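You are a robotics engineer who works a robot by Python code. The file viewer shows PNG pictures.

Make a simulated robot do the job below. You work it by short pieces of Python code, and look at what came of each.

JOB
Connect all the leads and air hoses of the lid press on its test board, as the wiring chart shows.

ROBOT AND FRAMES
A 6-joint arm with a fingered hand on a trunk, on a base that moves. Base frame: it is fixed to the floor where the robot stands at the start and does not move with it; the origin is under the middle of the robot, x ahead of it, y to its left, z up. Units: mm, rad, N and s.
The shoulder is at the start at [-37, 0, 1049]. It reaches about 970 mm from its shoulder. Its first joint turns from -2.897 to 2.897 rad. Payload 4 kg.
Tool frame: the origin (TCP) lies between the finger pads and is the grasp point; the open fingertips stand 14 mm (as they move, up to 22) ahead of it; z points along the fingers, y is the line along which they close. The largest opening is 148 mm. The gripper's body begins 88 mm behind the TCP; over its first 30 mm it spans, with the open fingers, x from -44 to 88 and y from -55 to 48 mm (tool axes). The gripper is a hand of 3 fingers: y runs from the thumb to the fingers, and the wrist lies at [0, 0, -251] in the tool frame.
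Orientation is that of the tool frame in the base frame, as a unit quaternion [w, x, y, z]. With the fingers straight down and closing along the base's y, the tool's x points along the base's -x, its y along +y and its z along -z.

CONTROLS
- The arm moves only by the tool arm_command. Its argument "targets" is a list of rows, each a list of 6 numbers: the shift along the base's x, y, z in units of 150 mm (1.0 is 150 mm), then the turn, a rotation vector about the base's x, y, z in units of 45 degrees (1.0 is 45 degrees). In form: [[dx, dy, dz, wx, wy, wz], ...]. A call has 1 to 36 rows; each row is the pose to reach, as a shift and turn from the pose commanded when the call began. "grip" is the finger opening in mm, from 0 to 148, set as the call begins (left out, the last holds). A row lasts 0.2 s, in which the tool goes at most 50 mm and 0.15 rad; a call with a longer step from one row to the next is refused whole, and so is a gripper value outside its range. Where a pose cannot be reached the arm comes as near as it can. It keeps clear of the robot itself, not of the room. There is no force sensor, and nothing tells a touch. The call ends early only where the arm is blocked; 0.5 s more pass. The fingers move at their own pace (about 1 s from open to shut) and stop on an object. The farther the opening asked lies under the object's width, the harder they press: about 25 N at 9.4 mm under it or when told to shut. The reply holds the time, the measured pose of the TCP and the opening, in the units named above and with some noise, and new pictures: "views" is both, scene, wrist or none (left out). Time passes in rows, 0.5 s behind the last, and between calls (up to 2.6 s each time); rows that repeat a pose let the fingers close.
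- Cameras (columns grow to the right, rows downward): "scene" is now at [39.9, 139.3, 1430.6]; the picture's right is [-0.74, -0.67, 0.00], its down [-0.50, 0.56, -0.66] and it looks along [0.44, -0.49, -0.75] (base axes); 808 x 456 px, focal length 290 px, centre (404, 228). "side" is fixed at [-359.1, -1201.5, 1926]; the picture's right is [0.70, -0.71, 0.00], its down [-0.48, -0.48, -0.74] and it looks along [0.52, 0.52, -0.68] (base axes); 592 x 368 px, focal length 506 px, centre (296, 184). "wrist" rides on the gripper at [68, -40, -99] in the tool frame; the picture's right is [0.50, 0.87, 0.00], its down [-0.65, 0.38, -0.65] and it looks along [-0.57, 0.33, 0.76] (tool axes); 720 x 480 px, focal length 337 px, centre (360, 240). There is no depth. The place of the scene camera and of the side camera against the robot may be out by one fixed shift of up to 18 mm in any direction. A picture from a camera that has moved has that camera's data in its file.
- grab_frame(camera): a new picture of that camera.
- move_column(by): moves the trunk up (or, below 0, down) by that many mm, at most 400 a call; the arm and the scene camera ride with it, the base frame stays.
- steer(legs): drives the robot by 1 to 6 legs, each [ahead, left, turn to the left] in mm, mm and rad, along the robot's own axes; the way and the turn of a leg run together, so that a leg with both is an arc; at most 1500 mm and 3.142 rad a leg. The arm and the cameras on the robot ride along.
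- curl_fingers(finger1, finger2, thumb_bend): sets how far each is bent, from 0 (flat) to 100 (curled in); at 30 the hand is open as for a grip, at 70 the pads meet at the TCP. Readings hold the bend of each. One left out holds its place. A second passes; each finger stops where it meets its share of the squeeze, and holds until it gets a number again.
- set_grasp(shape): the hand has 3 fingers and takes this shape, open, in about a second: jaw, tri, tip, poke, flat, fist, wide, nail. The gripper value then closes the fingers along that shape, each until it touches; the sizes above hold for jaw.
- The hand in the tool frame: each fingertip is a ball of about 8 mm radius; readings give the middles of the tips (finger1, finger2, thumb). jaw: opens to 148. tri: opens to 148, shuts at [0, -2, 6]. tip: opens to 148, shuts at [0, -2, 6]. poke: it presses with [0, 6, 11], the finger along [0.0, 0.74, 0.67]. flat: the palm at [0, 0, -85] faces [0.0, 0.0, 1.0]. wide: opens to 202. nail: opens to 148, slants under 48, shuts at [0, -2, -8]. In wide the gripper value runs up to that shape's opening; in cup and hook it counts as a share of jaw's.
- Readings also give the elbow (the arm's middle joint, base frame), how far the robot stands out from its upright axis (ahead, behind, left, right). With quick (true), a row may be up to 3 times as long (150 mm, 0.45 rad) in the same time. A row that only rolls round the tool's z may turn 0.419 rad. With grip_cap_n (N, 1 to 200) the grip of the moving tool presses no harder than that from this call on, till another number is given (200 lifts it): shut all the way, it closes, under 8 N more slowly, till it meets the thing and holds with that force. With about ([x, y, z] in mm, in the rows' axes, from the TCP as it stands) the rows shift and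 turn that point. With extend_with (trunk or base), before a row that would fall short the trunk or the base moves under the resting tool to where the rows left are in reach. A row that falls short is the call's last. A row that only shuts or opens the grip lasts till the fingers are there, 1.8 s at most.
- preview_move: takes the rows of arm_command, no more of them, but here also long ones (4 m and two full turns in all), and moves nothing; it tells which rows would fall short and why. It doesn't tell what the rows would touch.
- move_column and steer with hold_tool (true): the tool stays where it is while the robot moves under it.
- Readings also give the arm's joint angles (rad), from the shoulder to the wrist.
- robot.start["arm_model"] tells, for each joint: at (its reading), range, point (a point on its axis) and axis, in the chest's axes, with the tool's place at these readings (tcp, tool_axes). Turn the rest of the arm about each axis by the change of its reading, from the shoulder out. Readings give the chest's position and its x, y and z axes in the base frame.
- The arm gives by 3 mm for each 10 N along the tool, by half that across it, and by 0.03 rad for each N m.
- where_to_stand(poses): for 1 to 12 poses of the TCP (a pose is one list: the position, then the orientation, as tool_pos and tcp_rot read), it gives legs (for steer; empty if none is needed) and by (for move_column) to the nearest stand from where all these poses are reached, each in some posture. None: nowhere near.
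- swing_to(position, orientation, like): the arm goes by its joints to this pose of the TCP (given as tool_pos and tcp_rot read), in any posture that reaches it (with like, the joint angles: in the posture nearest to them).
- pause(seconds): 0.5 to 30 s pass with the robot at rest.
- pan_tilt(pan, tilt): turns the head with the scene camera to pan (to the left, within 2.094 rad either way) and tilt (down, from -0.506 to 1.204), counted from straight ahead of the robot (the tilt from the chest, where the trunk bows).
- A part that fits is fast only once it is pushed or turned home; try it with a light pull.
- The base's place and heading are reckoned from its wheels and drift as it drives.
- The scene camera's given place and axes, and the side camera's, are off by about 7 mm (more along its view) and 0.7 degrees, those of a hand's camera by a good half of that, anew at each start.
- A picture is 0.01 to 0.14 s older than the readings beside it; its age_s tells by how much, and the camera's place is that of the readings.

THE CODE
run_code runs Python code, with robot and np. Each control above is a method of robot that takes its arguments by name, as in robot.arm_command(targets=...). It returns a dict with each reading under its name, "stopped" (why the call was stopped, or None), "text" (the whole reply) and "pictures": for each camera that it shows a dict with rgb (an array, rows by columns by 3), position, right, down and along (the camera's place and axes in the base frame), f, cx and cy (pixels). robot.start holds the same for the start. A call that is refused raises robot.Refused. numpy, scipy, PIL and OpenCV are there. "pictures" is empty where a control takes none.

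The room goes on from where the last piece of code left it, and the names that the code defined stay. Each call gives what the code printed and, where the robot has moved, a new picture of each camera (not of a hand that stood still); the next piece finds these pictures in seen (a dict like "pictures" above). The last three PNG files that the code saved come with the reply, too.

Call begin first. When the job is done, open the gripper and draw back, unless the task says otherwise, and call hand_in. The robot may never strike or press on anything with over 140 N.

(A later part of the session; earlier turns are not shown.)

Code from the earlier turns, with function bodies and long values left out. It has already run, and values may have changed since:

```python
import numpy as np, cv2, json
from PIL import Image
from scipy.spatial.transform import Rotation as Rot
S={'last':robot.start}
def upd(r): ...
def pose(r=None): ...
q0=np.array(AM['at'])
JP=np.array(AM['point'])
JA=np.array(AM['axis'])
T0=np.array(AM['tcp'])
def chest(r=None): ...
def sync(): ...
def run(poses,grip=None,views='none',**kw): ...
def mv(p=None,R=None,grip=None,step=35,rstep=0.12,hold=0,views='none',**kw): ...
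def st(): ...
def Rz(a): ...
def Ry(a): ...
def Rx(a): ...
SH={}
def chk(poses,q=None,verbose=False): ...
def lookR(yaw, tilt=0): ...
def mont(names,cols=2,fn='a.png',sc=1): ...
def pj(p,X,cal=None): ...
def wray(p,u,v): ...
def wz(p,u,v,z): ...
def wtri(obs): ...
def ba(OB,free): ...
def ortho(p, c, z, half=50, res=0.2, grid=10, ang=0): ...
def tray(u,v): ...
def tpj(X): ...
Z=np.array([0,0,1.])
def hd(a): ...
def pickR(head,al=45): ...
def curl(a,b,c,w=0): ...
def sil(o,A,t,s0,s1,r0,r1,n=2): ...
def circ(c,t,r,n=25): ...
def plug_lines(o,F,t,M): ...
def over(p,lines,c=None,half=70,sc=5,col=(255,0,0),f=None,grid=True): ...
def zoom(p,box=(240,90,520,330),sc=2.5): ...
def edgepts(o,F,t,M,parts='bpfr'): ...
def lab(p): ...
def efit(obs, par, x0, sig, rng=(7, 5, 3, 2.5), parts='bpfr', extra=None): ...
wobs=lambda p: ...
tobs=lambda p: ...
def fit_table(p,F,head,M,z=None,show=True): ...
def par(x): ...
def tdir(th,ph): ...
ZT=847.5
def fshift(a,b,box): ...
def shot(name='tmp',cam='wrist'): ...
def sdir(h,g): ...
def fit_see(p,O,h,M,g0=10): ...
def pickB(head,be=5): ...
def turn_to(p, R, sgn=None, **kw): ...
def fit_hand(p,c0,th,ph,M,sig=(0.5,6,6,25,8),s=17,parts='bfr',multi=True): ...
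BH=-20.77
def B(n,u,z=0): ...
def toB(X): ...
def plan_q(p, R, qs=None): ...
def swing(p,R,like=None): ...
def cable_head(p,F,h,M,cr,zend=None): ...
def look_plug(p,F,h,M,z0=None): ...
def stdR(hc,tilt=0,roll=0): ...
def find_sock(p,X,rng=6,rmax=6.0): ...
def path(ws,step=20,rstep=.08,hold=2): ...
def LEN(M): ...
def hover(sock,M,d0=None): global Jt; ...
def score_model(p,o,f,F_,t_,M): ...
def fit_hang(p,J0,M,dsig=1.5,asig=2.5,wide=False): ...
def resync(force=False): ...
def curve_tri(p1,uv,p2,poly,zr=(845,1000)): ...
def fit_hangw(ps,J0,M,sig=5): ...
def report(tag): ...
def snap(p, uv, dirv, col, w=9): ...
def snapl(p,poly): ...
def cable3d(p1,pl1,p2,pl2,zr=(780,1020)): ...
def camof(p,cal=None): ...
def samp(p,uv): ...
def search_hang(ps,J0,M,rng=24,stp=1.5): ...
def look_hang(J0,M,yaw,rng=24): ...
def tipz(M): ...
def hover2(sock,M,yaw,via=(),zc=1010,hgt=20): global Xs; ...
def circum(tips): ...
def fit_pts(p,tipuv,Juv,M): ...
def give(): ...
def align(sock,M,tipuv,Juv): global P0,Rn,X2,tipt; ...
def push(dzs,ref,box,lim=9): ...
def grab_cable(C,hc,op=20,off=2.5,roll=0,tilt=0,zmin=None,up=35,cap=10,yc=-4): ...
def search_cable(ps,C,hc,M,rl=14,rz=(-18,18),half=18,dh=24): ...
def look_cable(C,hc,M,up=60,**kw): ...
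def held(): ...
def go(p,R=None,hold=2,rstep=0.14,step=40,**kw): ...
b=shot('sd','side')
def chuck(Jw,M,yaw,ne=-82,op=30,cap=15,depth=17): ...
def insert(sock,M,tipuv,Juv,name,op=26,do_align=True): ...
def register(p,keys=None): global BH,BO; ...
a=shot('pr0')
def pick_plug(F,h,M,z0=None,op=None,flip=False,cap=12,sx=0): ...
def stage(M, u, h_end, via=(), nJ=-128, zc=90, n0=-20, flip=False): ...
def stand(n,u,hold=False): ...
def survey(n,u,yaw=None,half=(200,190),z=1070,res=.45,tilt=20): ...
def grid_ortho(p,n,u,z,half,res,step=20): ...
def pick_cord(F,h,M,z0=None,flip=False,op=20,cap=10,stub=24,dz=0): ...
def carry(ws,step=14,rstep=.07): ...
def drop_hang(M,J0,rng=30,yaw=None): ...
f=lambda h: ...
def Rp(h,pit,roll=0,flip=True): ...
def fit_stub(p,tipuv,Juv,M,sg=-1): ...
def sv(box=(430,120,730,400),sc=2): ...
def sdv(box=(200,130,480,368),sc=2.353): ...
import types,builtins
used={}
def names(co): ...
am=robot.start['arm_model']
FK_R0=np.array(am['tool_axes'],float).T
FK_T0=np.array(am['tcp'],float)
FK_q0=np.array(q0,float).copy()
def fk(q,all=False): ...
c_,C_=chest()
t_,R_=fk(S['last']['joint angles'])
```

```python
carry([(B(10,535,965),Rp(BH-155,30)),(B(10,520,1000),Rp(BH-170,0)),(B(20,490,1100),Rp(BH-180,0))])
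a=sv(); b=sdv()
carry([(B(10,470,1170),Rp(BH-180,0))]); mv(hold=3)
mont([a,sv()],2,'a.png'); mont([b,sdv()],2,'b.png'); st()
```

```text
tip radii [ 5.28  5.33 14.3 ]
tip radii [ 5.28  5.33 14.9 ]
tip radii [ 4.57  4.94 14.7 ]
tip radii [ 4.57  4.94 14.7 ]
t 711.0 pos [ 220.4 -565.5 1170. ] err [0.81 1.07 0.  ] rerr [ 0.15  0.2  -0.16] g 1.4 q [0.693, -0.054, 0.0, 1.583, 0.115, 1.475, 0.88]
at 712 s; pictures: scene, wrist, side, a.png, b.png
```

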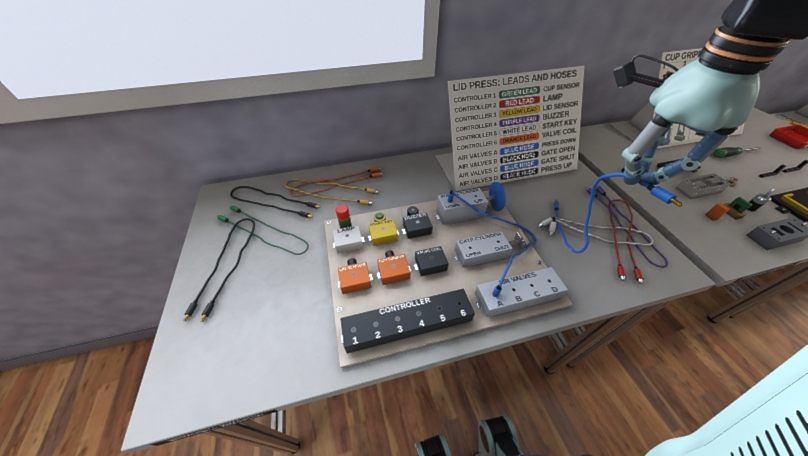

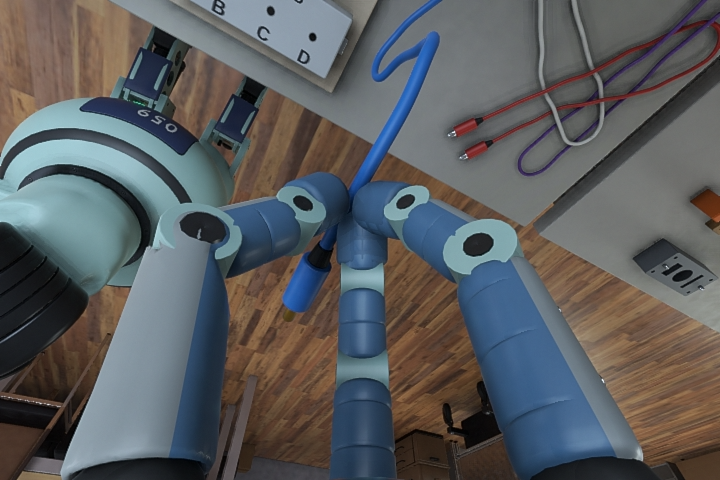

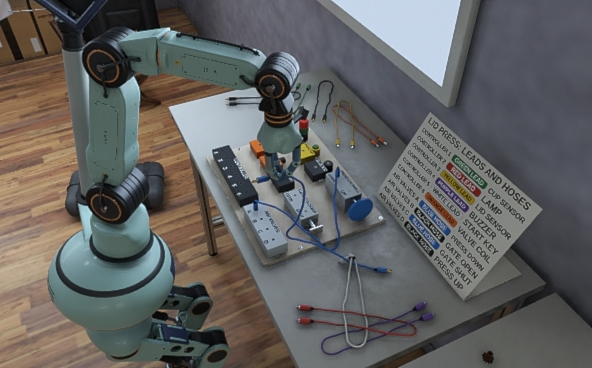

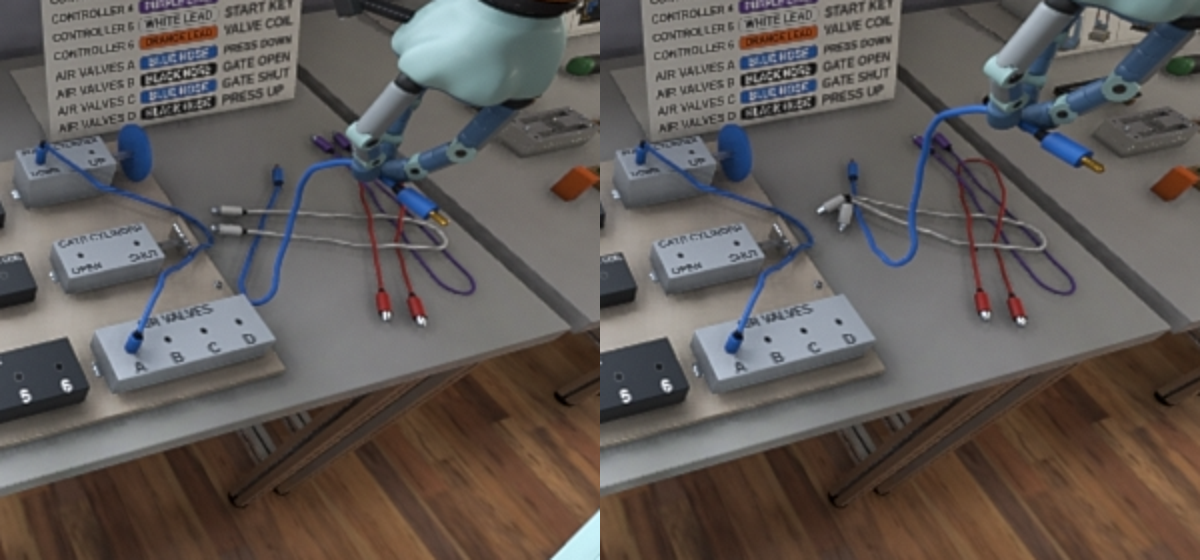

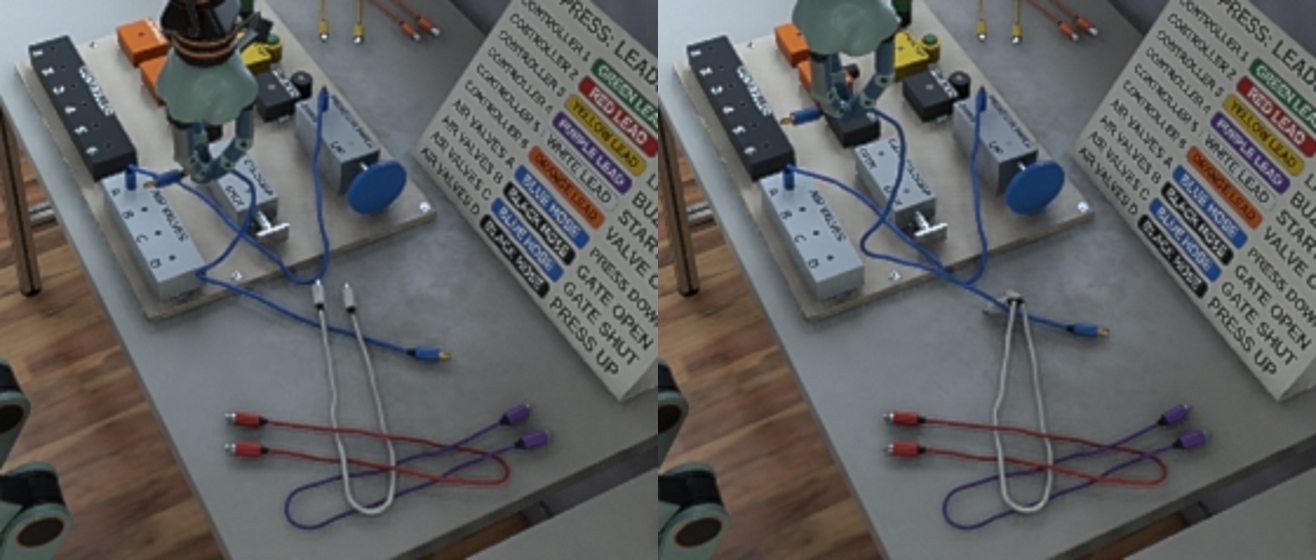

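```python
carry([(B(0,450,1215),Rp(BH-180,0))],step=8); mv(hold=3)
a=sv(); b=sdv()
carry([(B(-10,440,1255),Rp(BH-180,0))],step=8); mv(hold=3)
mont([a,sv()],2,'a.png'); mont([b,sdv()],2,'b.png'); st()
```

```text
tip radii [ 4.57  4.94 14.7 ]
tip radii [ 4.57  4.94 14.7 ]
t 717.2 pos [ 212.  -530.5 1253.5] err [ 0.37  0.9  -1.5 ] rerr [ 0.15  0.2  -0.16] g 1.4 q [0.689, -0.117, 0.0, 1.408, 0.115, 1.71, 0.909]
at 717 s; pictures: scene, wrist, side, a.png, b.png
```

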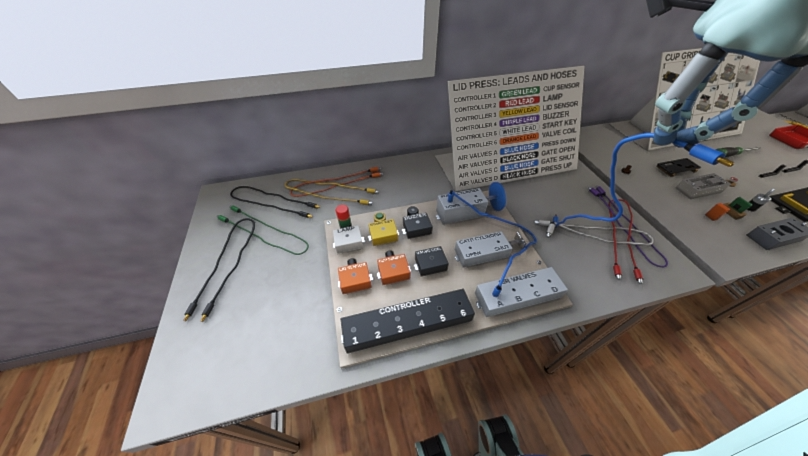

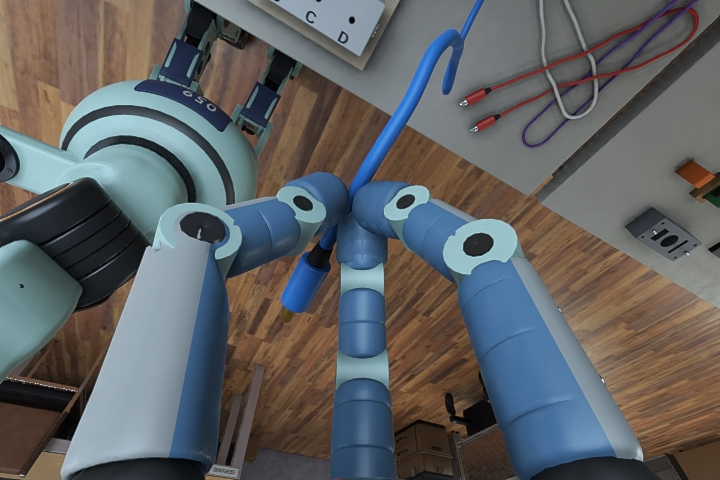

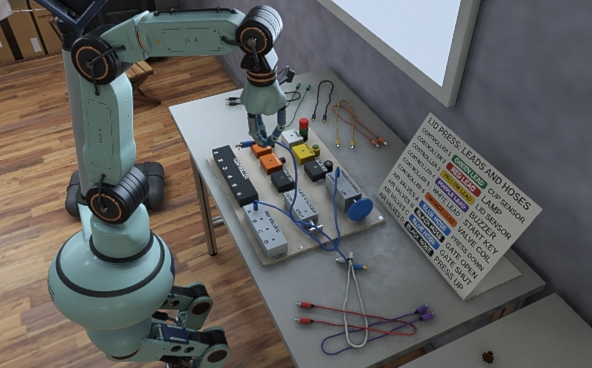

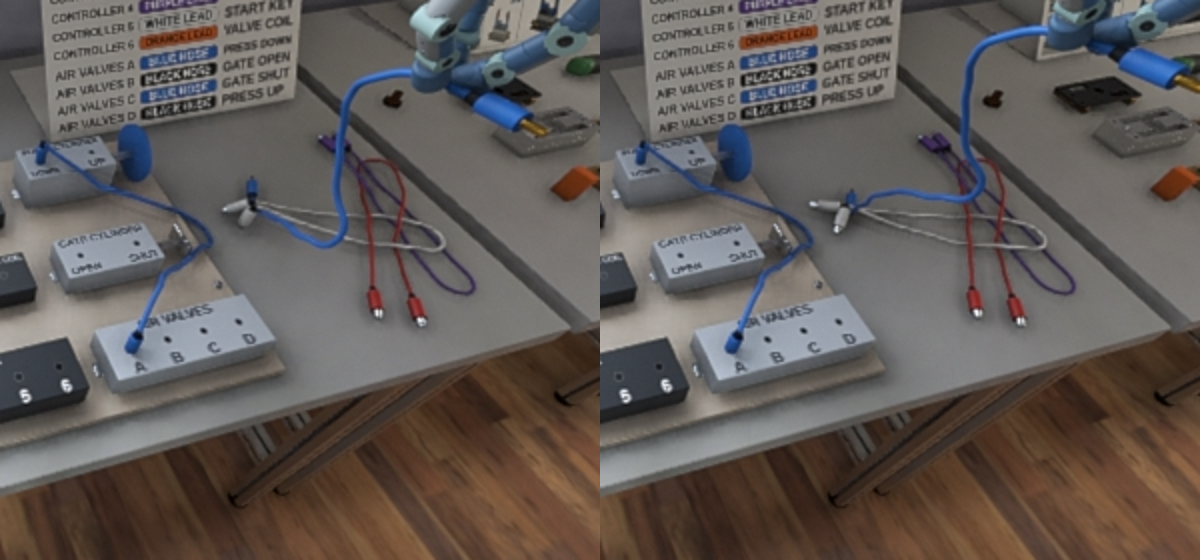

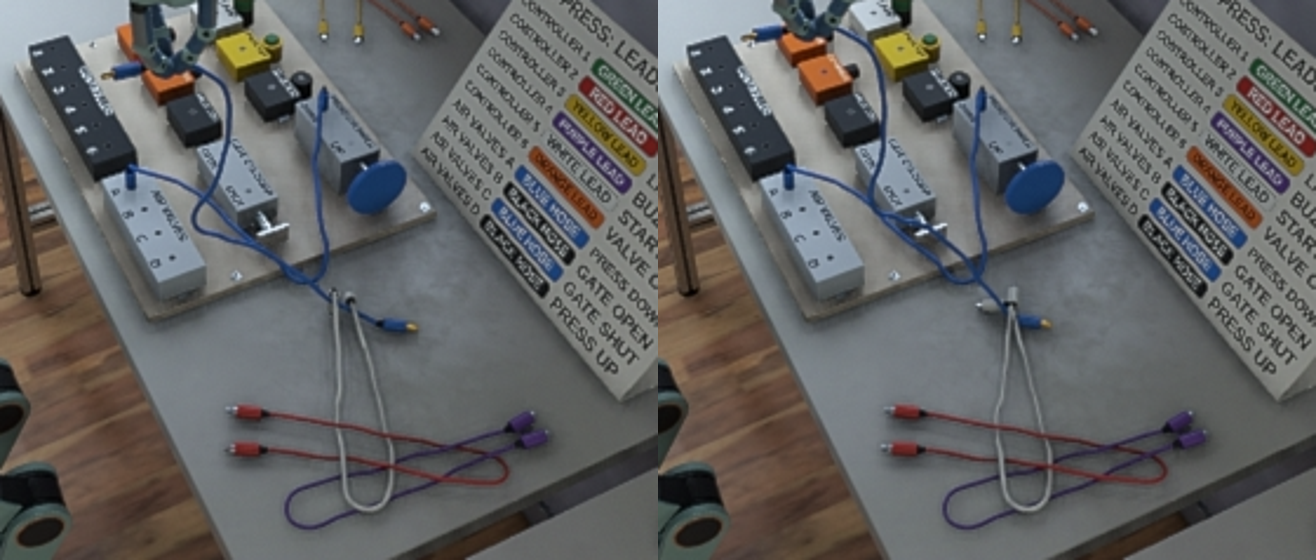

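```python
carry([(B(-40,460,1290),Rp(BH-180,0))],step=8); mv(hold=3)
a=sv((430,120,730,400)); b=sdv()
carry([(B(-70,480,1320),Rp(BH-180,0))],step=8); mv(hold=3)
mont([a,sv()],2,'a.png'); mont([b,sdv()],2,'b.png'); st()
```

```text
tip radii [ 4.57  4.94 14.7 ]
tip radii [ 4.57  4.94 14.7 ]
t 722.8 pos [ 142.  -547.7 1319.6] err [ 0.7  -0.37 -0.4 ] rerr [ 0.15  0.2  -0.16] g 1.4 q [0.949, -0.093, 0.0, 1.211, 0.155, 1.916, 0.686]
at 723 s; pictures: scene, wrist, side, a.png, b.png
```

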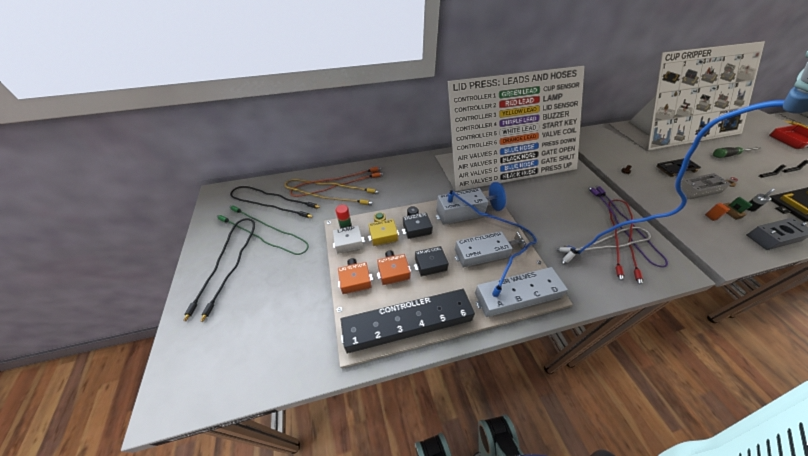

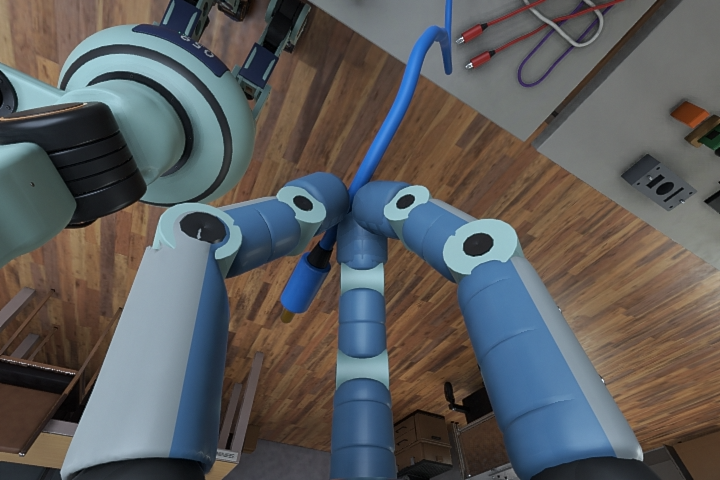

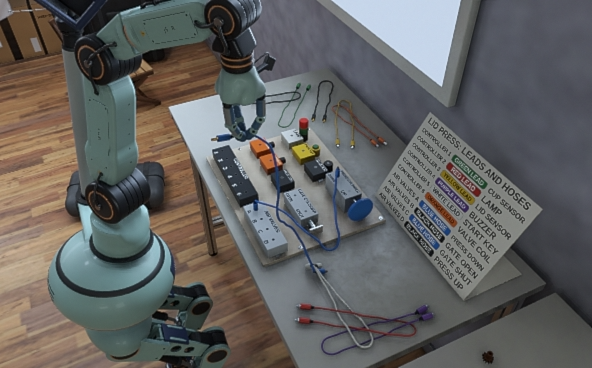

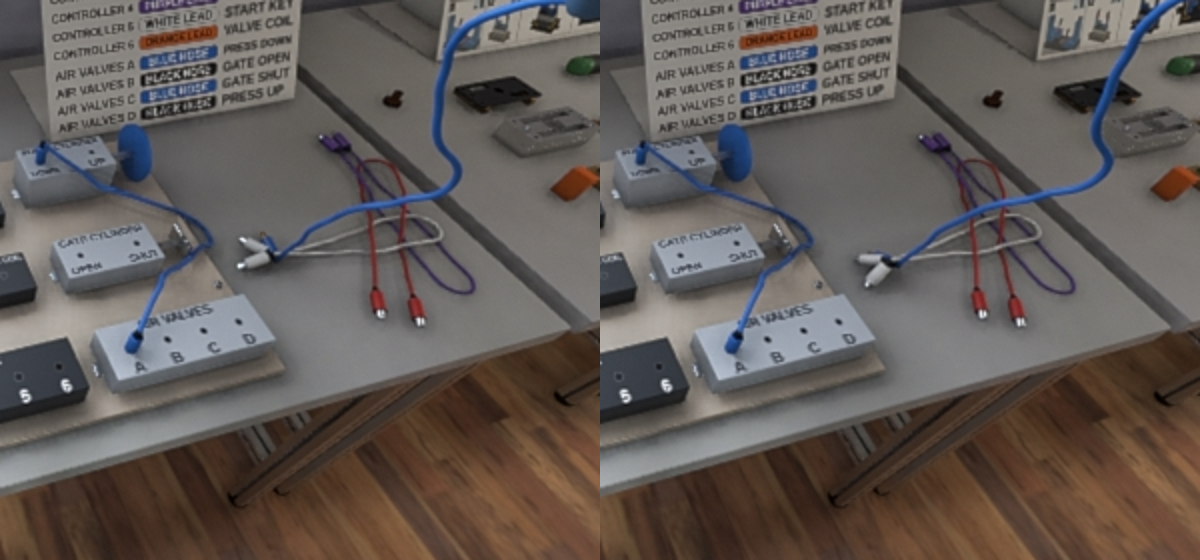

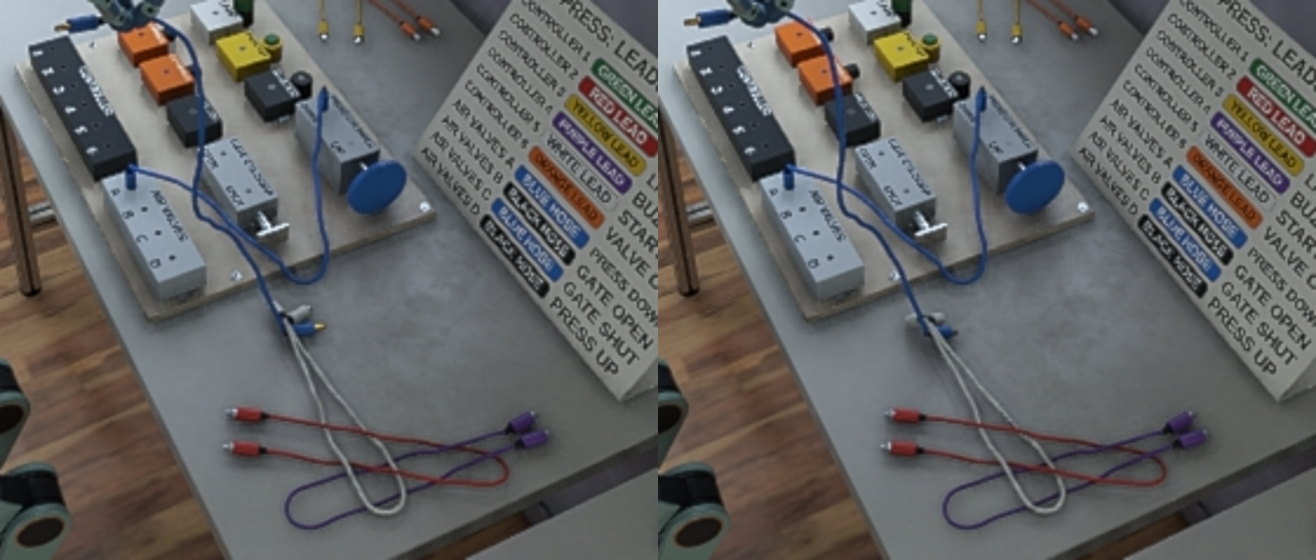

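```python
carry([(B(-65,480,1340),Rp(BH-180,12))],step=6); mv(hold=3)
a=sv((510,200,660,340),4); b=sdv((260,220,400,339),4.706)
carry([(B(-55,480,1365),Rp(BH-180,20))],step=6); mv(hold=3)
mont([a,sv((510,200,660,340),4)],2,'a.png'); mont([b,sdv((260,220,400,339),4.706)],2,'b.png'); st()
```

```text
tip radii [ 4.54  4.94 14.7 ]
tip radii [ 5.07  4.94 14.7 ]
t 728.8 pos [ 155.1 -552.8 1364.4] err [-0.21 -0.11 -0.6 ] rerr [-0.01  0.08 -0.14] g 1.4 q [1.185, -0.164, 0.0, 1.223, 0.503, 1.829, 0.583]
at 730 s; pictures: scene, wrist, side, a.png, b.png
```

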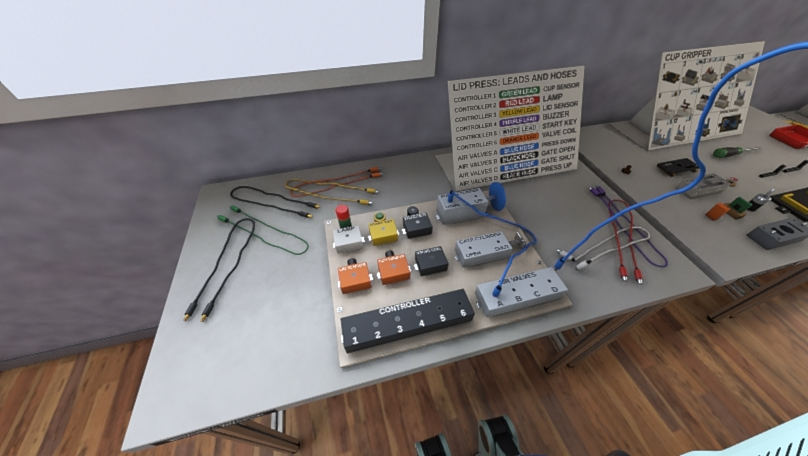

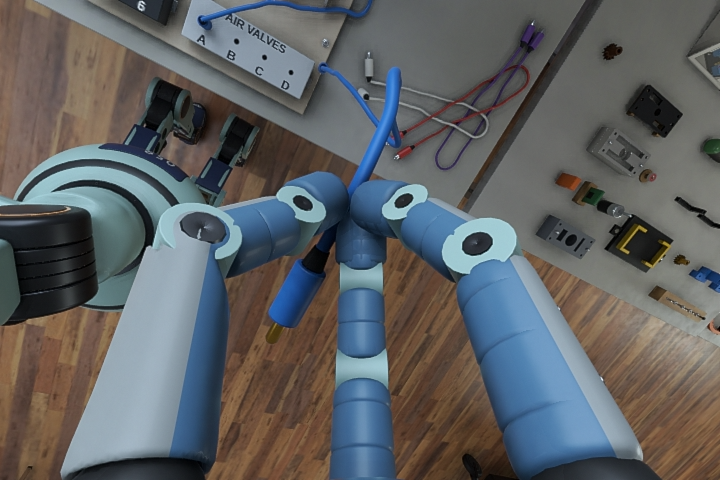

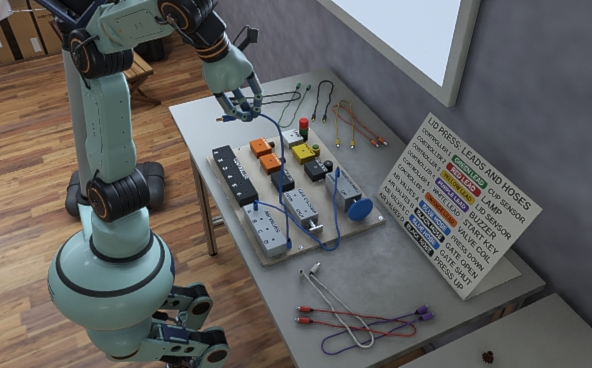

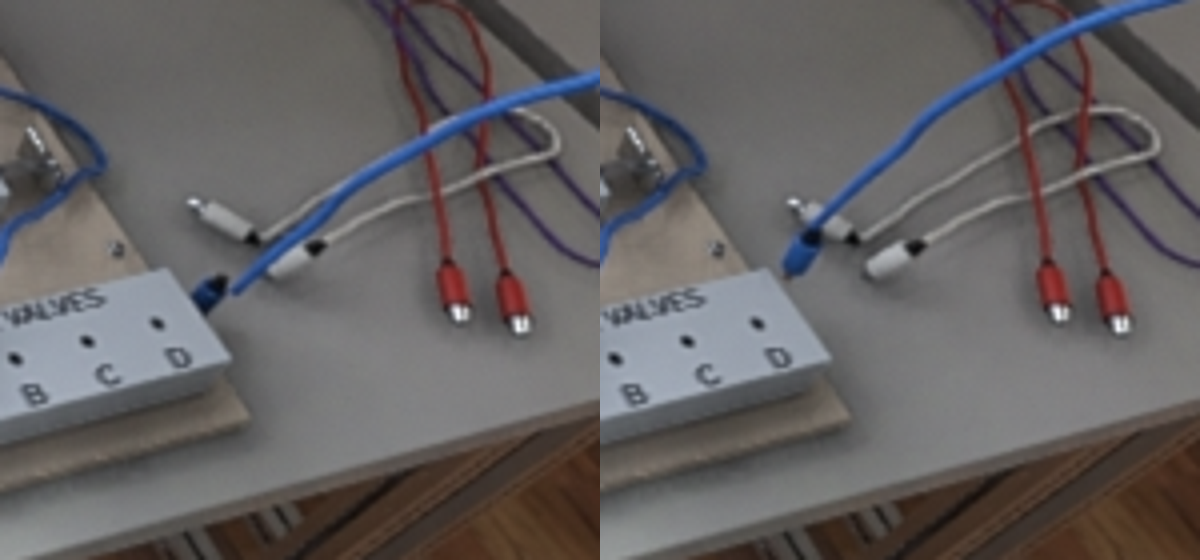

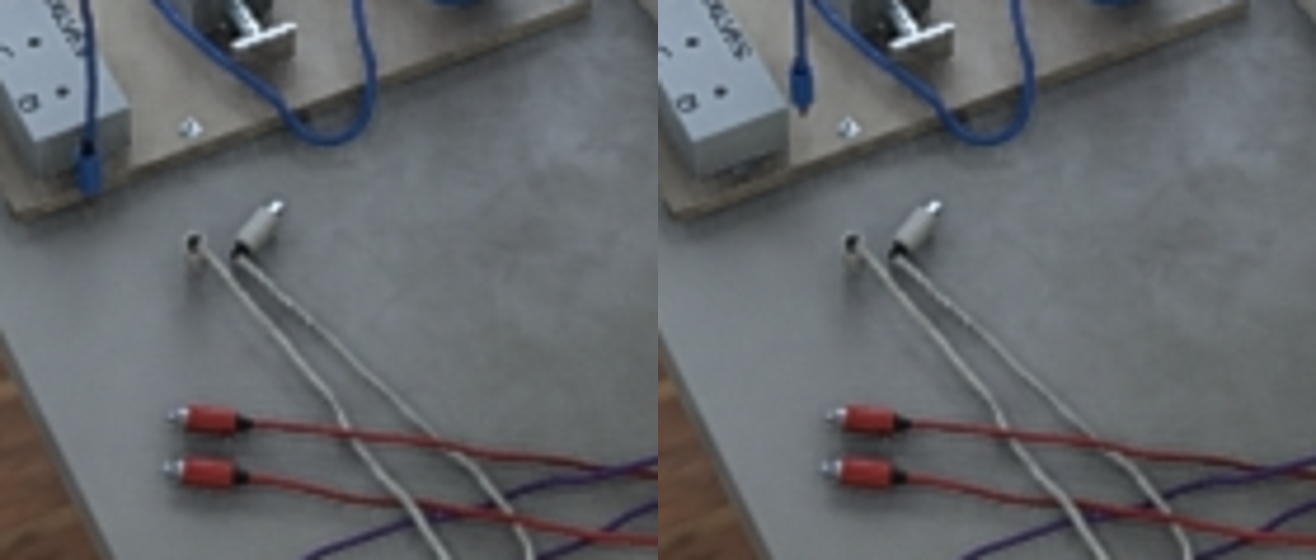

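```python
a=shot('sc','scene'); b=shot('sd','side'); w=shot('w3')
X,e=wtri([(a,559,264),(b,289.5,243),(w,323,68)]); print(toB(X),e)
Image.fromarray(zoom(w,(290,20,470,170),5)).save('a.png')
```

```text
[ 29.46 461.24 902.57] [[-0.9, -1.7], [-1.1, 0.9], [-0.1, 0.2]]
at 734 s; pictures: a.png
```

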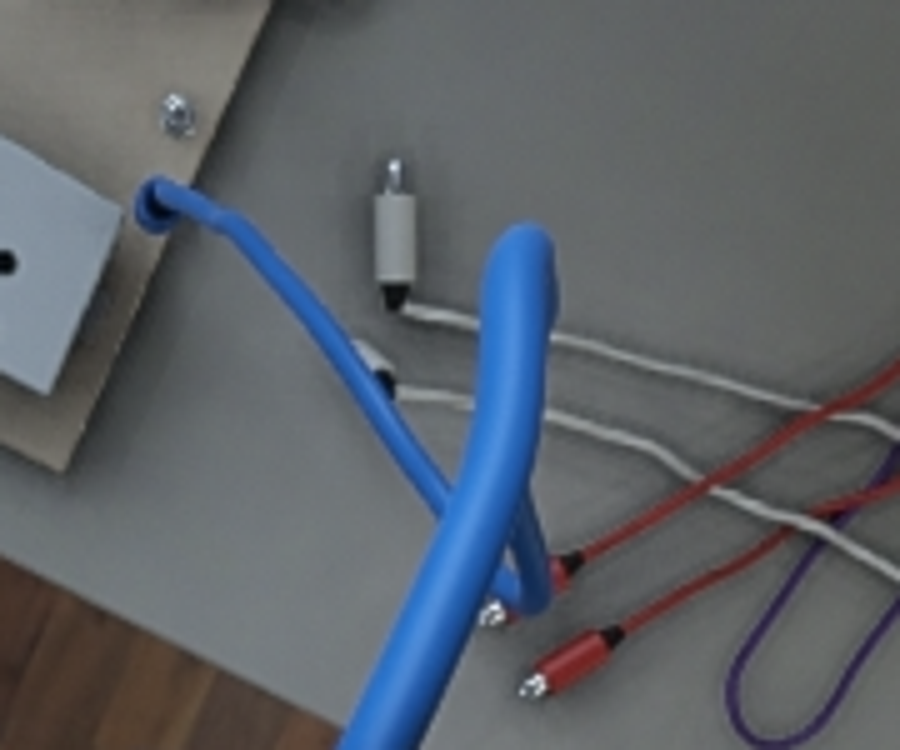

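```python
def dang(n,u,z,h,off=86): return B(n,u,z)+hd(h)*off
ws=[(dang(10,500,1355,BH-180),Rp(BH-180,20))]+[(dang(0,510,1350,BH+h),Rp(BH+h,pt)) for h,pt in ((-150,15),(-120,5),(-90,-10),(-60,-20),(-35,-20))]
try:
    ps=path(ws); print(chk(ps)); carry(ws,step=10); mv(hold=5)
except Exception as e: print(e)
mont([sv(),],1,'a.png'); mont([sdv()],1,'b.png'); st()
```

```text
bad path (np.float64(-0.25432620166160413), np.float64(0.10536396263797437), array([ 0.85,  0.16,  0.  ,  0.82,  0.21,  1.7 , -1.71]))
t 728.8 pos [ 155.1 -552.8 1364.4] err [-0.21 -0.11 -0.6 ] rerr [-0.01  0.08 -0.14] g 1.4 q [1.185, -0.164, 0.0, 1.223, 0.503, 1.829, 0.583]
at 738 s; pictures: a.png, b.png
```

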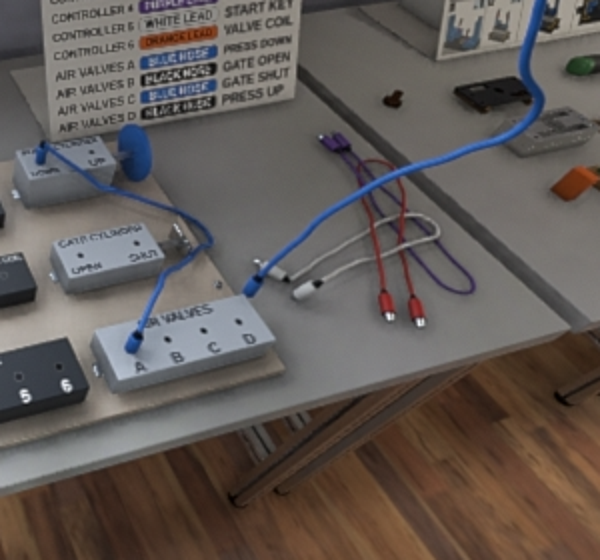

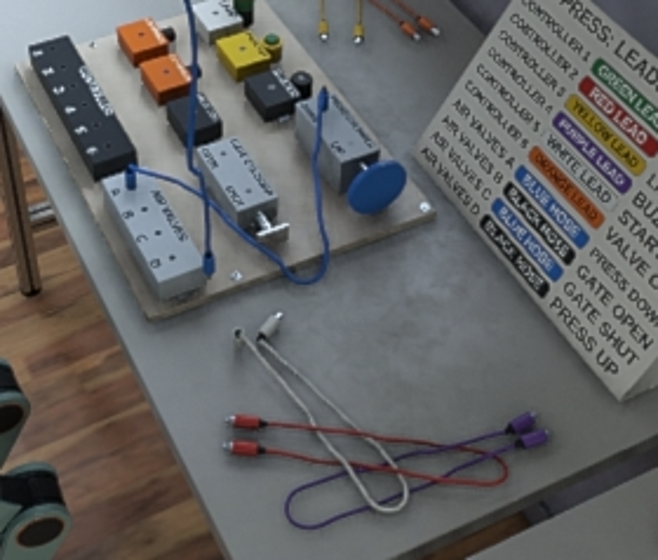

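```python
def lean(R,deg,hh=-40): return Rot.from_rotvec(hd(BH+hh+90)*np.radians(-deg)).as_matrix()@R
ws=[(dang(10,500,1355,BH-180),lean(Rp(BH-180,0),25))]+[(dang(0,510,1350,BH+h),lean(Rp(BH+h,0),25)) for h in (-150,-120,-90,-60,-35)]
try:
    ps=path(ws); print(chk(ps)); carry(ws,step=10); mv(hold=5)
except Exception as e: print(e)
mont([sv(),],1,'a.png'); mont([sdv()],1,'b.png'); st()
```

```text
(np.float64(0.23959500757484076), np.float64(0.08768182955561754), array([ 0.83,  0.06,  0.  ,  0.97,  0.17,  1.54, -1.72]))
tip radii [ 3.76  4.94 14.7 ]
tip radii [ 3.76  4.94 14.7 ]
tip radii [ 3.76  4.02 14.7 ]
tip radii [ 3.76  4.02 14.7 ]
tip radii [ 3.76  4.02 14.7 ]
tip radii [ 3.76  4.02 14.7 ]
resync [11.57  4.7   3.5 ] [-2.77  4.57 -3.95]
t 754.8 pos [ 255.7 -666.5 1353.6] err [0.  0.4 0.1] rerr [-0.02  0.02  0.1 ] g 1.4 q [0.716, 0.073, 0.0, 0.942, -0.003, 1.553, -1.592]
at 756 s; pictures: scene, wrist, side, a.png, b.png
```

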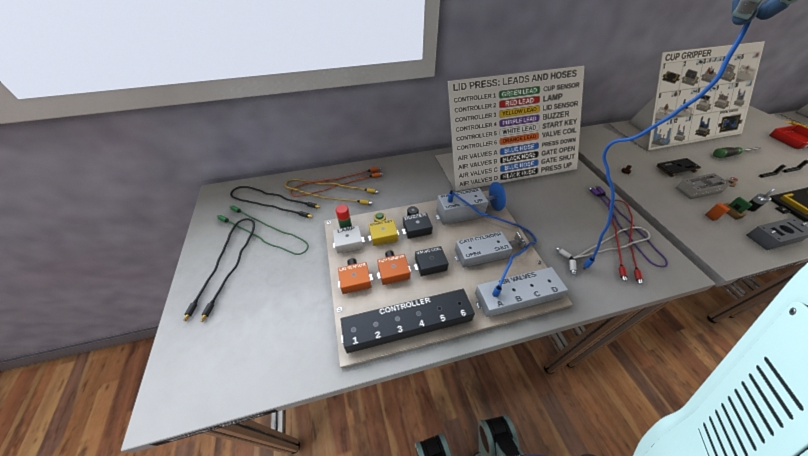

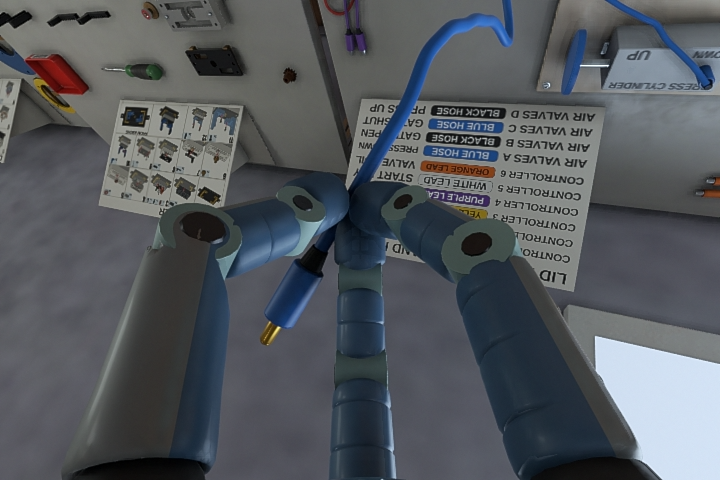

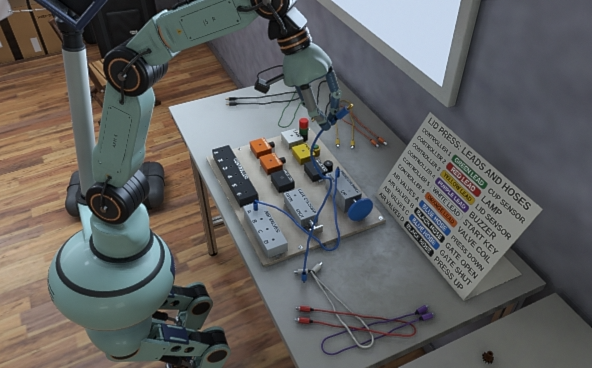

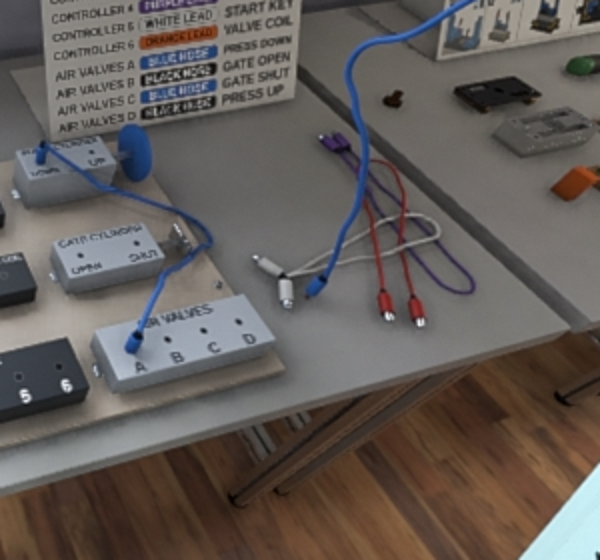

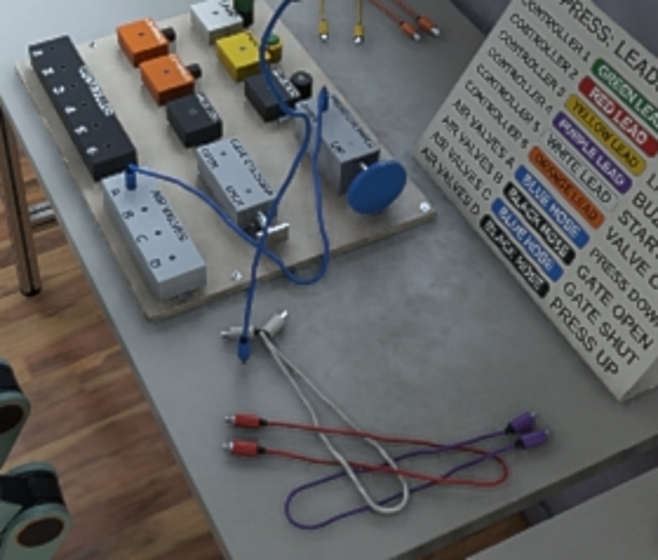

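```python
def carry(ws,step=14,rstep=.07):
    for i,w_ in enumerate(ws):
        run(path([w_],step=step,rstep=rstep,hold=2 if i==len(ws)-1 else 0))
        if not held(): raise Exception('lost')
    resync()
X,e=wtri([(SH['sc'],588.5,263),(SH['sd'],303.7,278.5)]); print(toB(X),e)
d_=B(-18,525)-X; d_[2]=0; pA=S['p']+d_; Ra=S['R']
carry([(pA+Z*10,Ra)],step=6); mv(hold=6)
zt_=1353.6-(X[2]-27-ZT); print(zt_,toB(pA))
carry([(np.r_[pA[:2],zt_-4],Ra),(np.r_[pA[:2],zt_-30]+hd(BH)*45,Ra),(np.r_[pA[:2],zt_-70]+hd(BH)*90,Ra)],step=6)
mont([sv(),],1,'a.png'); mont([sdv()],1,'b.png'); st()
```

```text
[ 28.24 557.02 867.5 ] [[-0.2, -0.3], [-0.3, 0.2]]
tip radii [ 3.76  4.02 14.7 ]
1360.5988932132034 [  33.33  518.79 1353.5 ]
tip radii [ 3.76  4.02 14.7 ]
tip radii [ 3.76  4.02 14.7 ]
tip radii [ 3.76  4.02 14.7 ]
t 768.3 pos [ 309.4 -654.1 1289.4] err [ 1.39 -1.47 -1.2 ] rerr [-0.02  0.02  0.1 ] g 1.4 q [0.552, 0.047, 0.0, 1.157, -0.094, 1.372, -1.435]
at 770 s; pictures: scene, wrist, side, a.png, b.png
```

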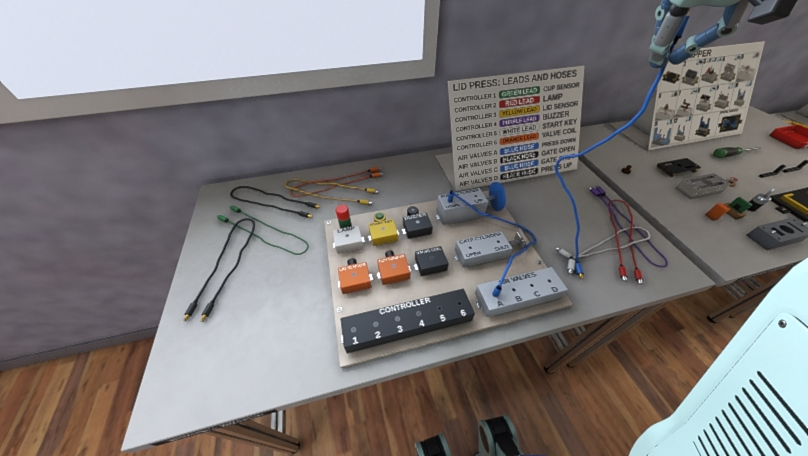

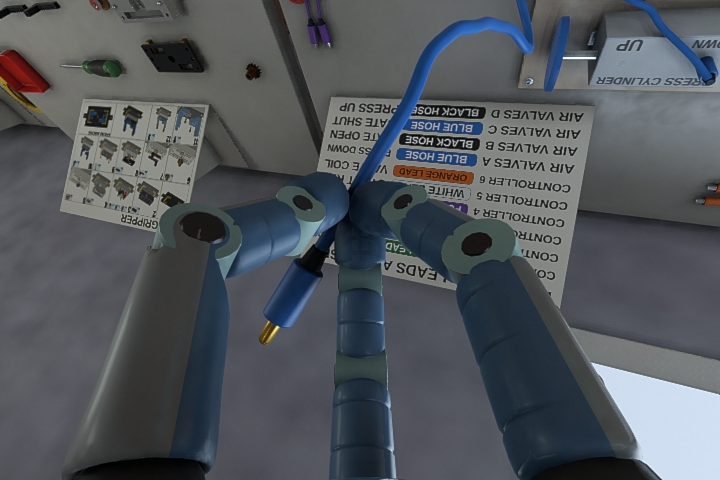

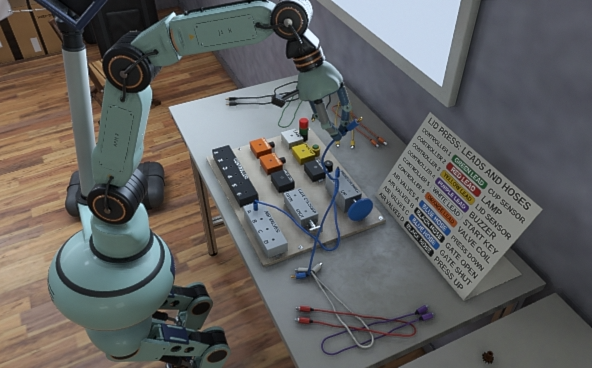

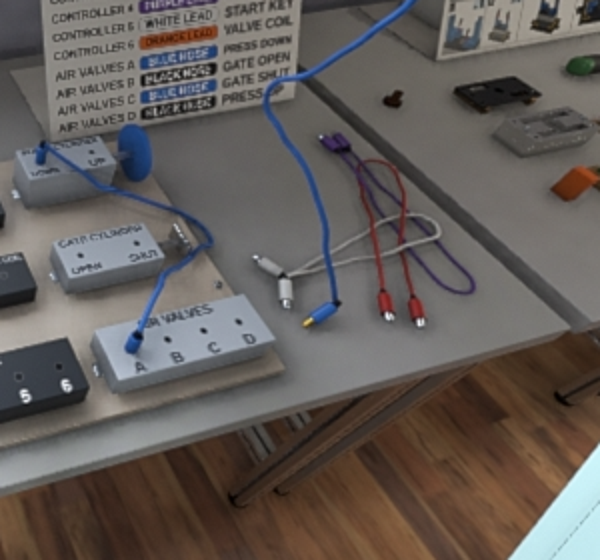

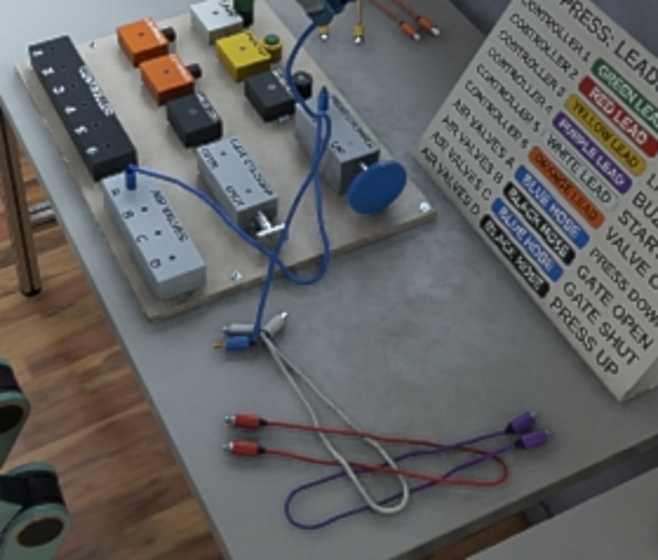

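```python
Rb=lean(Rp(BH-55,0),22)
carry([(B(185,560,1205),Ra),(B(235,600,1090),Rb)],step=10)
a=sv(); b=sdv()
carry([(B(262,625,980),Rb)],step=10)
mont([a,sv()],2,'a.png'); mont([b,sdv()],2,'b.png'); st()
```

```text
tip radii [ 3.76  4.02 14.7 ]
tip radii [ 3.76  4.02 14.7 ]
tip radii [ 3.76  4.02 14.7 ]
t 779.2 pos [ 400.1 -800.4  979.6] err [ 0.52  0.97 -0.4 ] rerr [-0.18 -0.16  0.52] g 1.4 q [0.586, 0.6, 0.0, 1.171, 0.065, 0.836, -1.211]
at 779 s; pictures: scene, wrist, side, a.png, b.png
```

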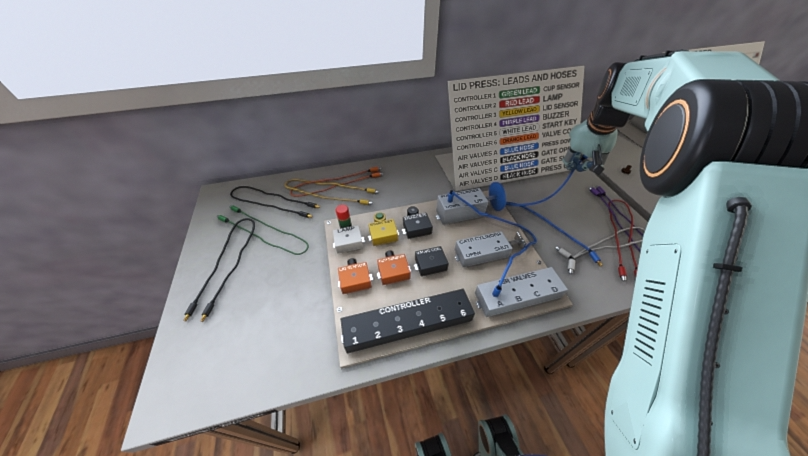

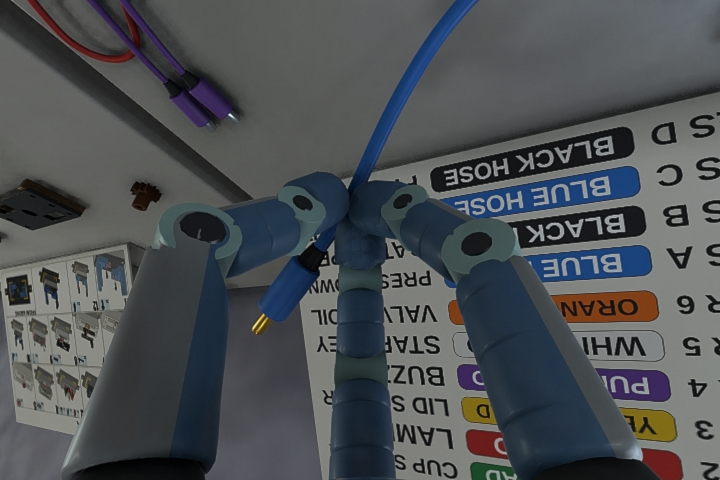

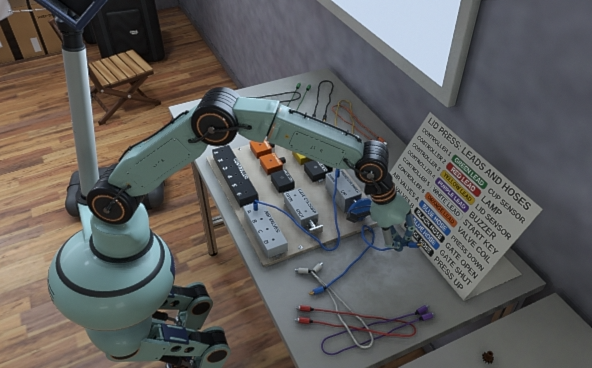

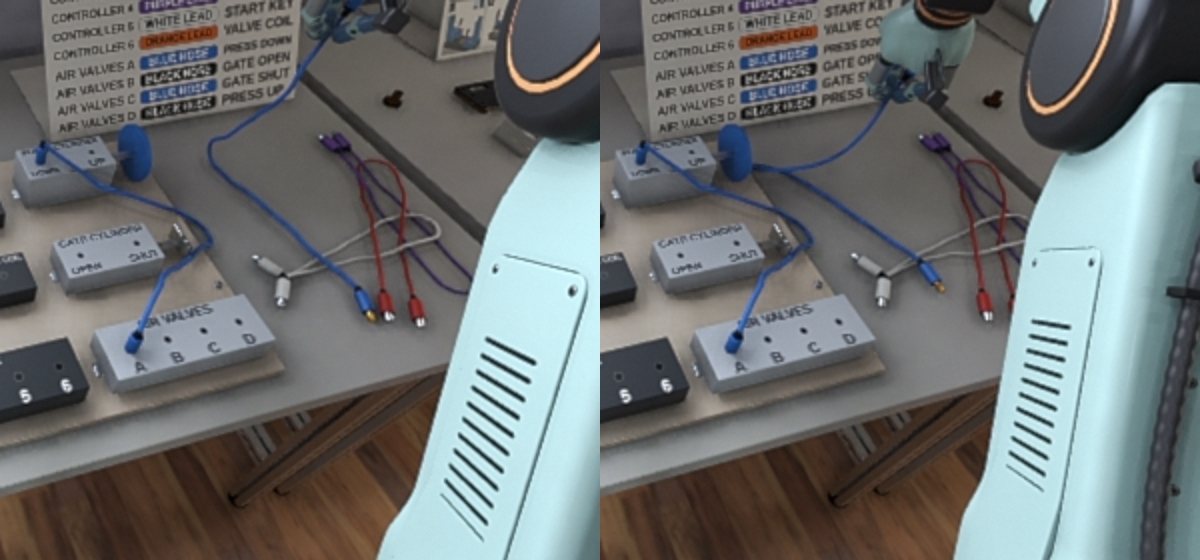

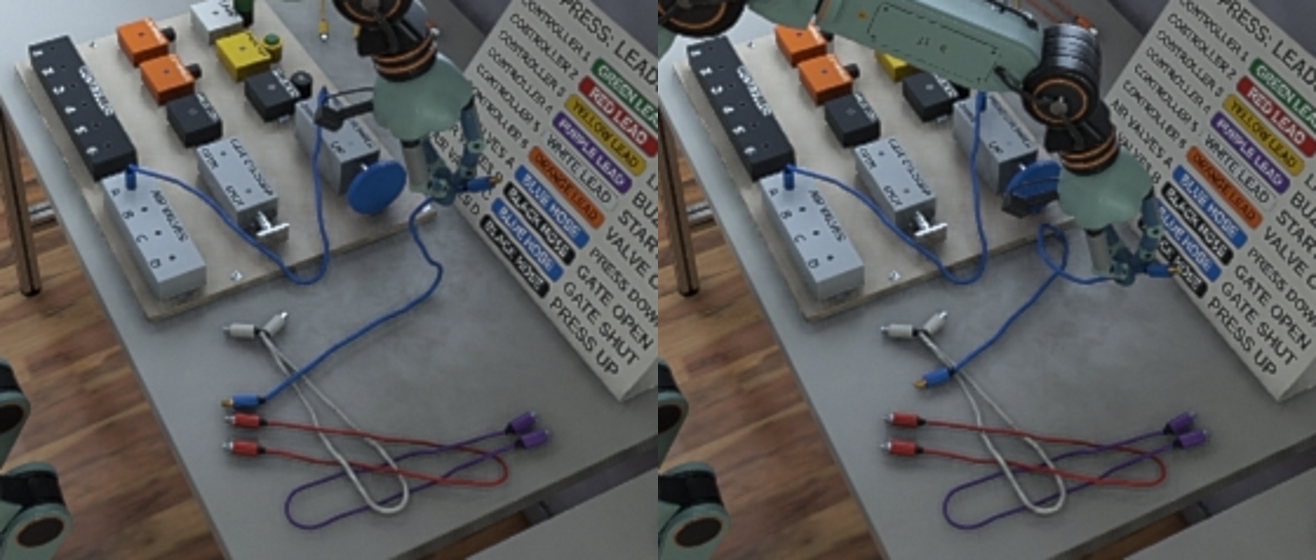

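```python
carry([(B(240,630,915),lean(Rp(BH-70,0),10)),(B(225,630,ZT+26),lean(Rp(BH-75,0),4))],step=8)
mv(grip=16,hold=3); mv(grip=40,hold=3); mv(S['p']+Z*60,step=10)
upd(robot.set_grasp(shape='wide'))
im=survey(130,600,half=(230,200)); Image.fromarray(im).save('a.png')
upd(robot.set_grasp(shape='jaw')); st()
```

```text
tip radii [ 3.76  4.02 14.7 ]
tip radii [ 3.76  4.02 14.7 ]
t 792.3 pos [ 257.1 -719.1 1070.8] err [-0.1   1.04  0.8 ] rerr [-0.2  -0.17  0.22] g 147.3 q [0.656, 0.63, 0.0, 0.855, -0.105, 1.785, -1.719]
at 792 s; pictures: scene, wrist, side, a.png
```

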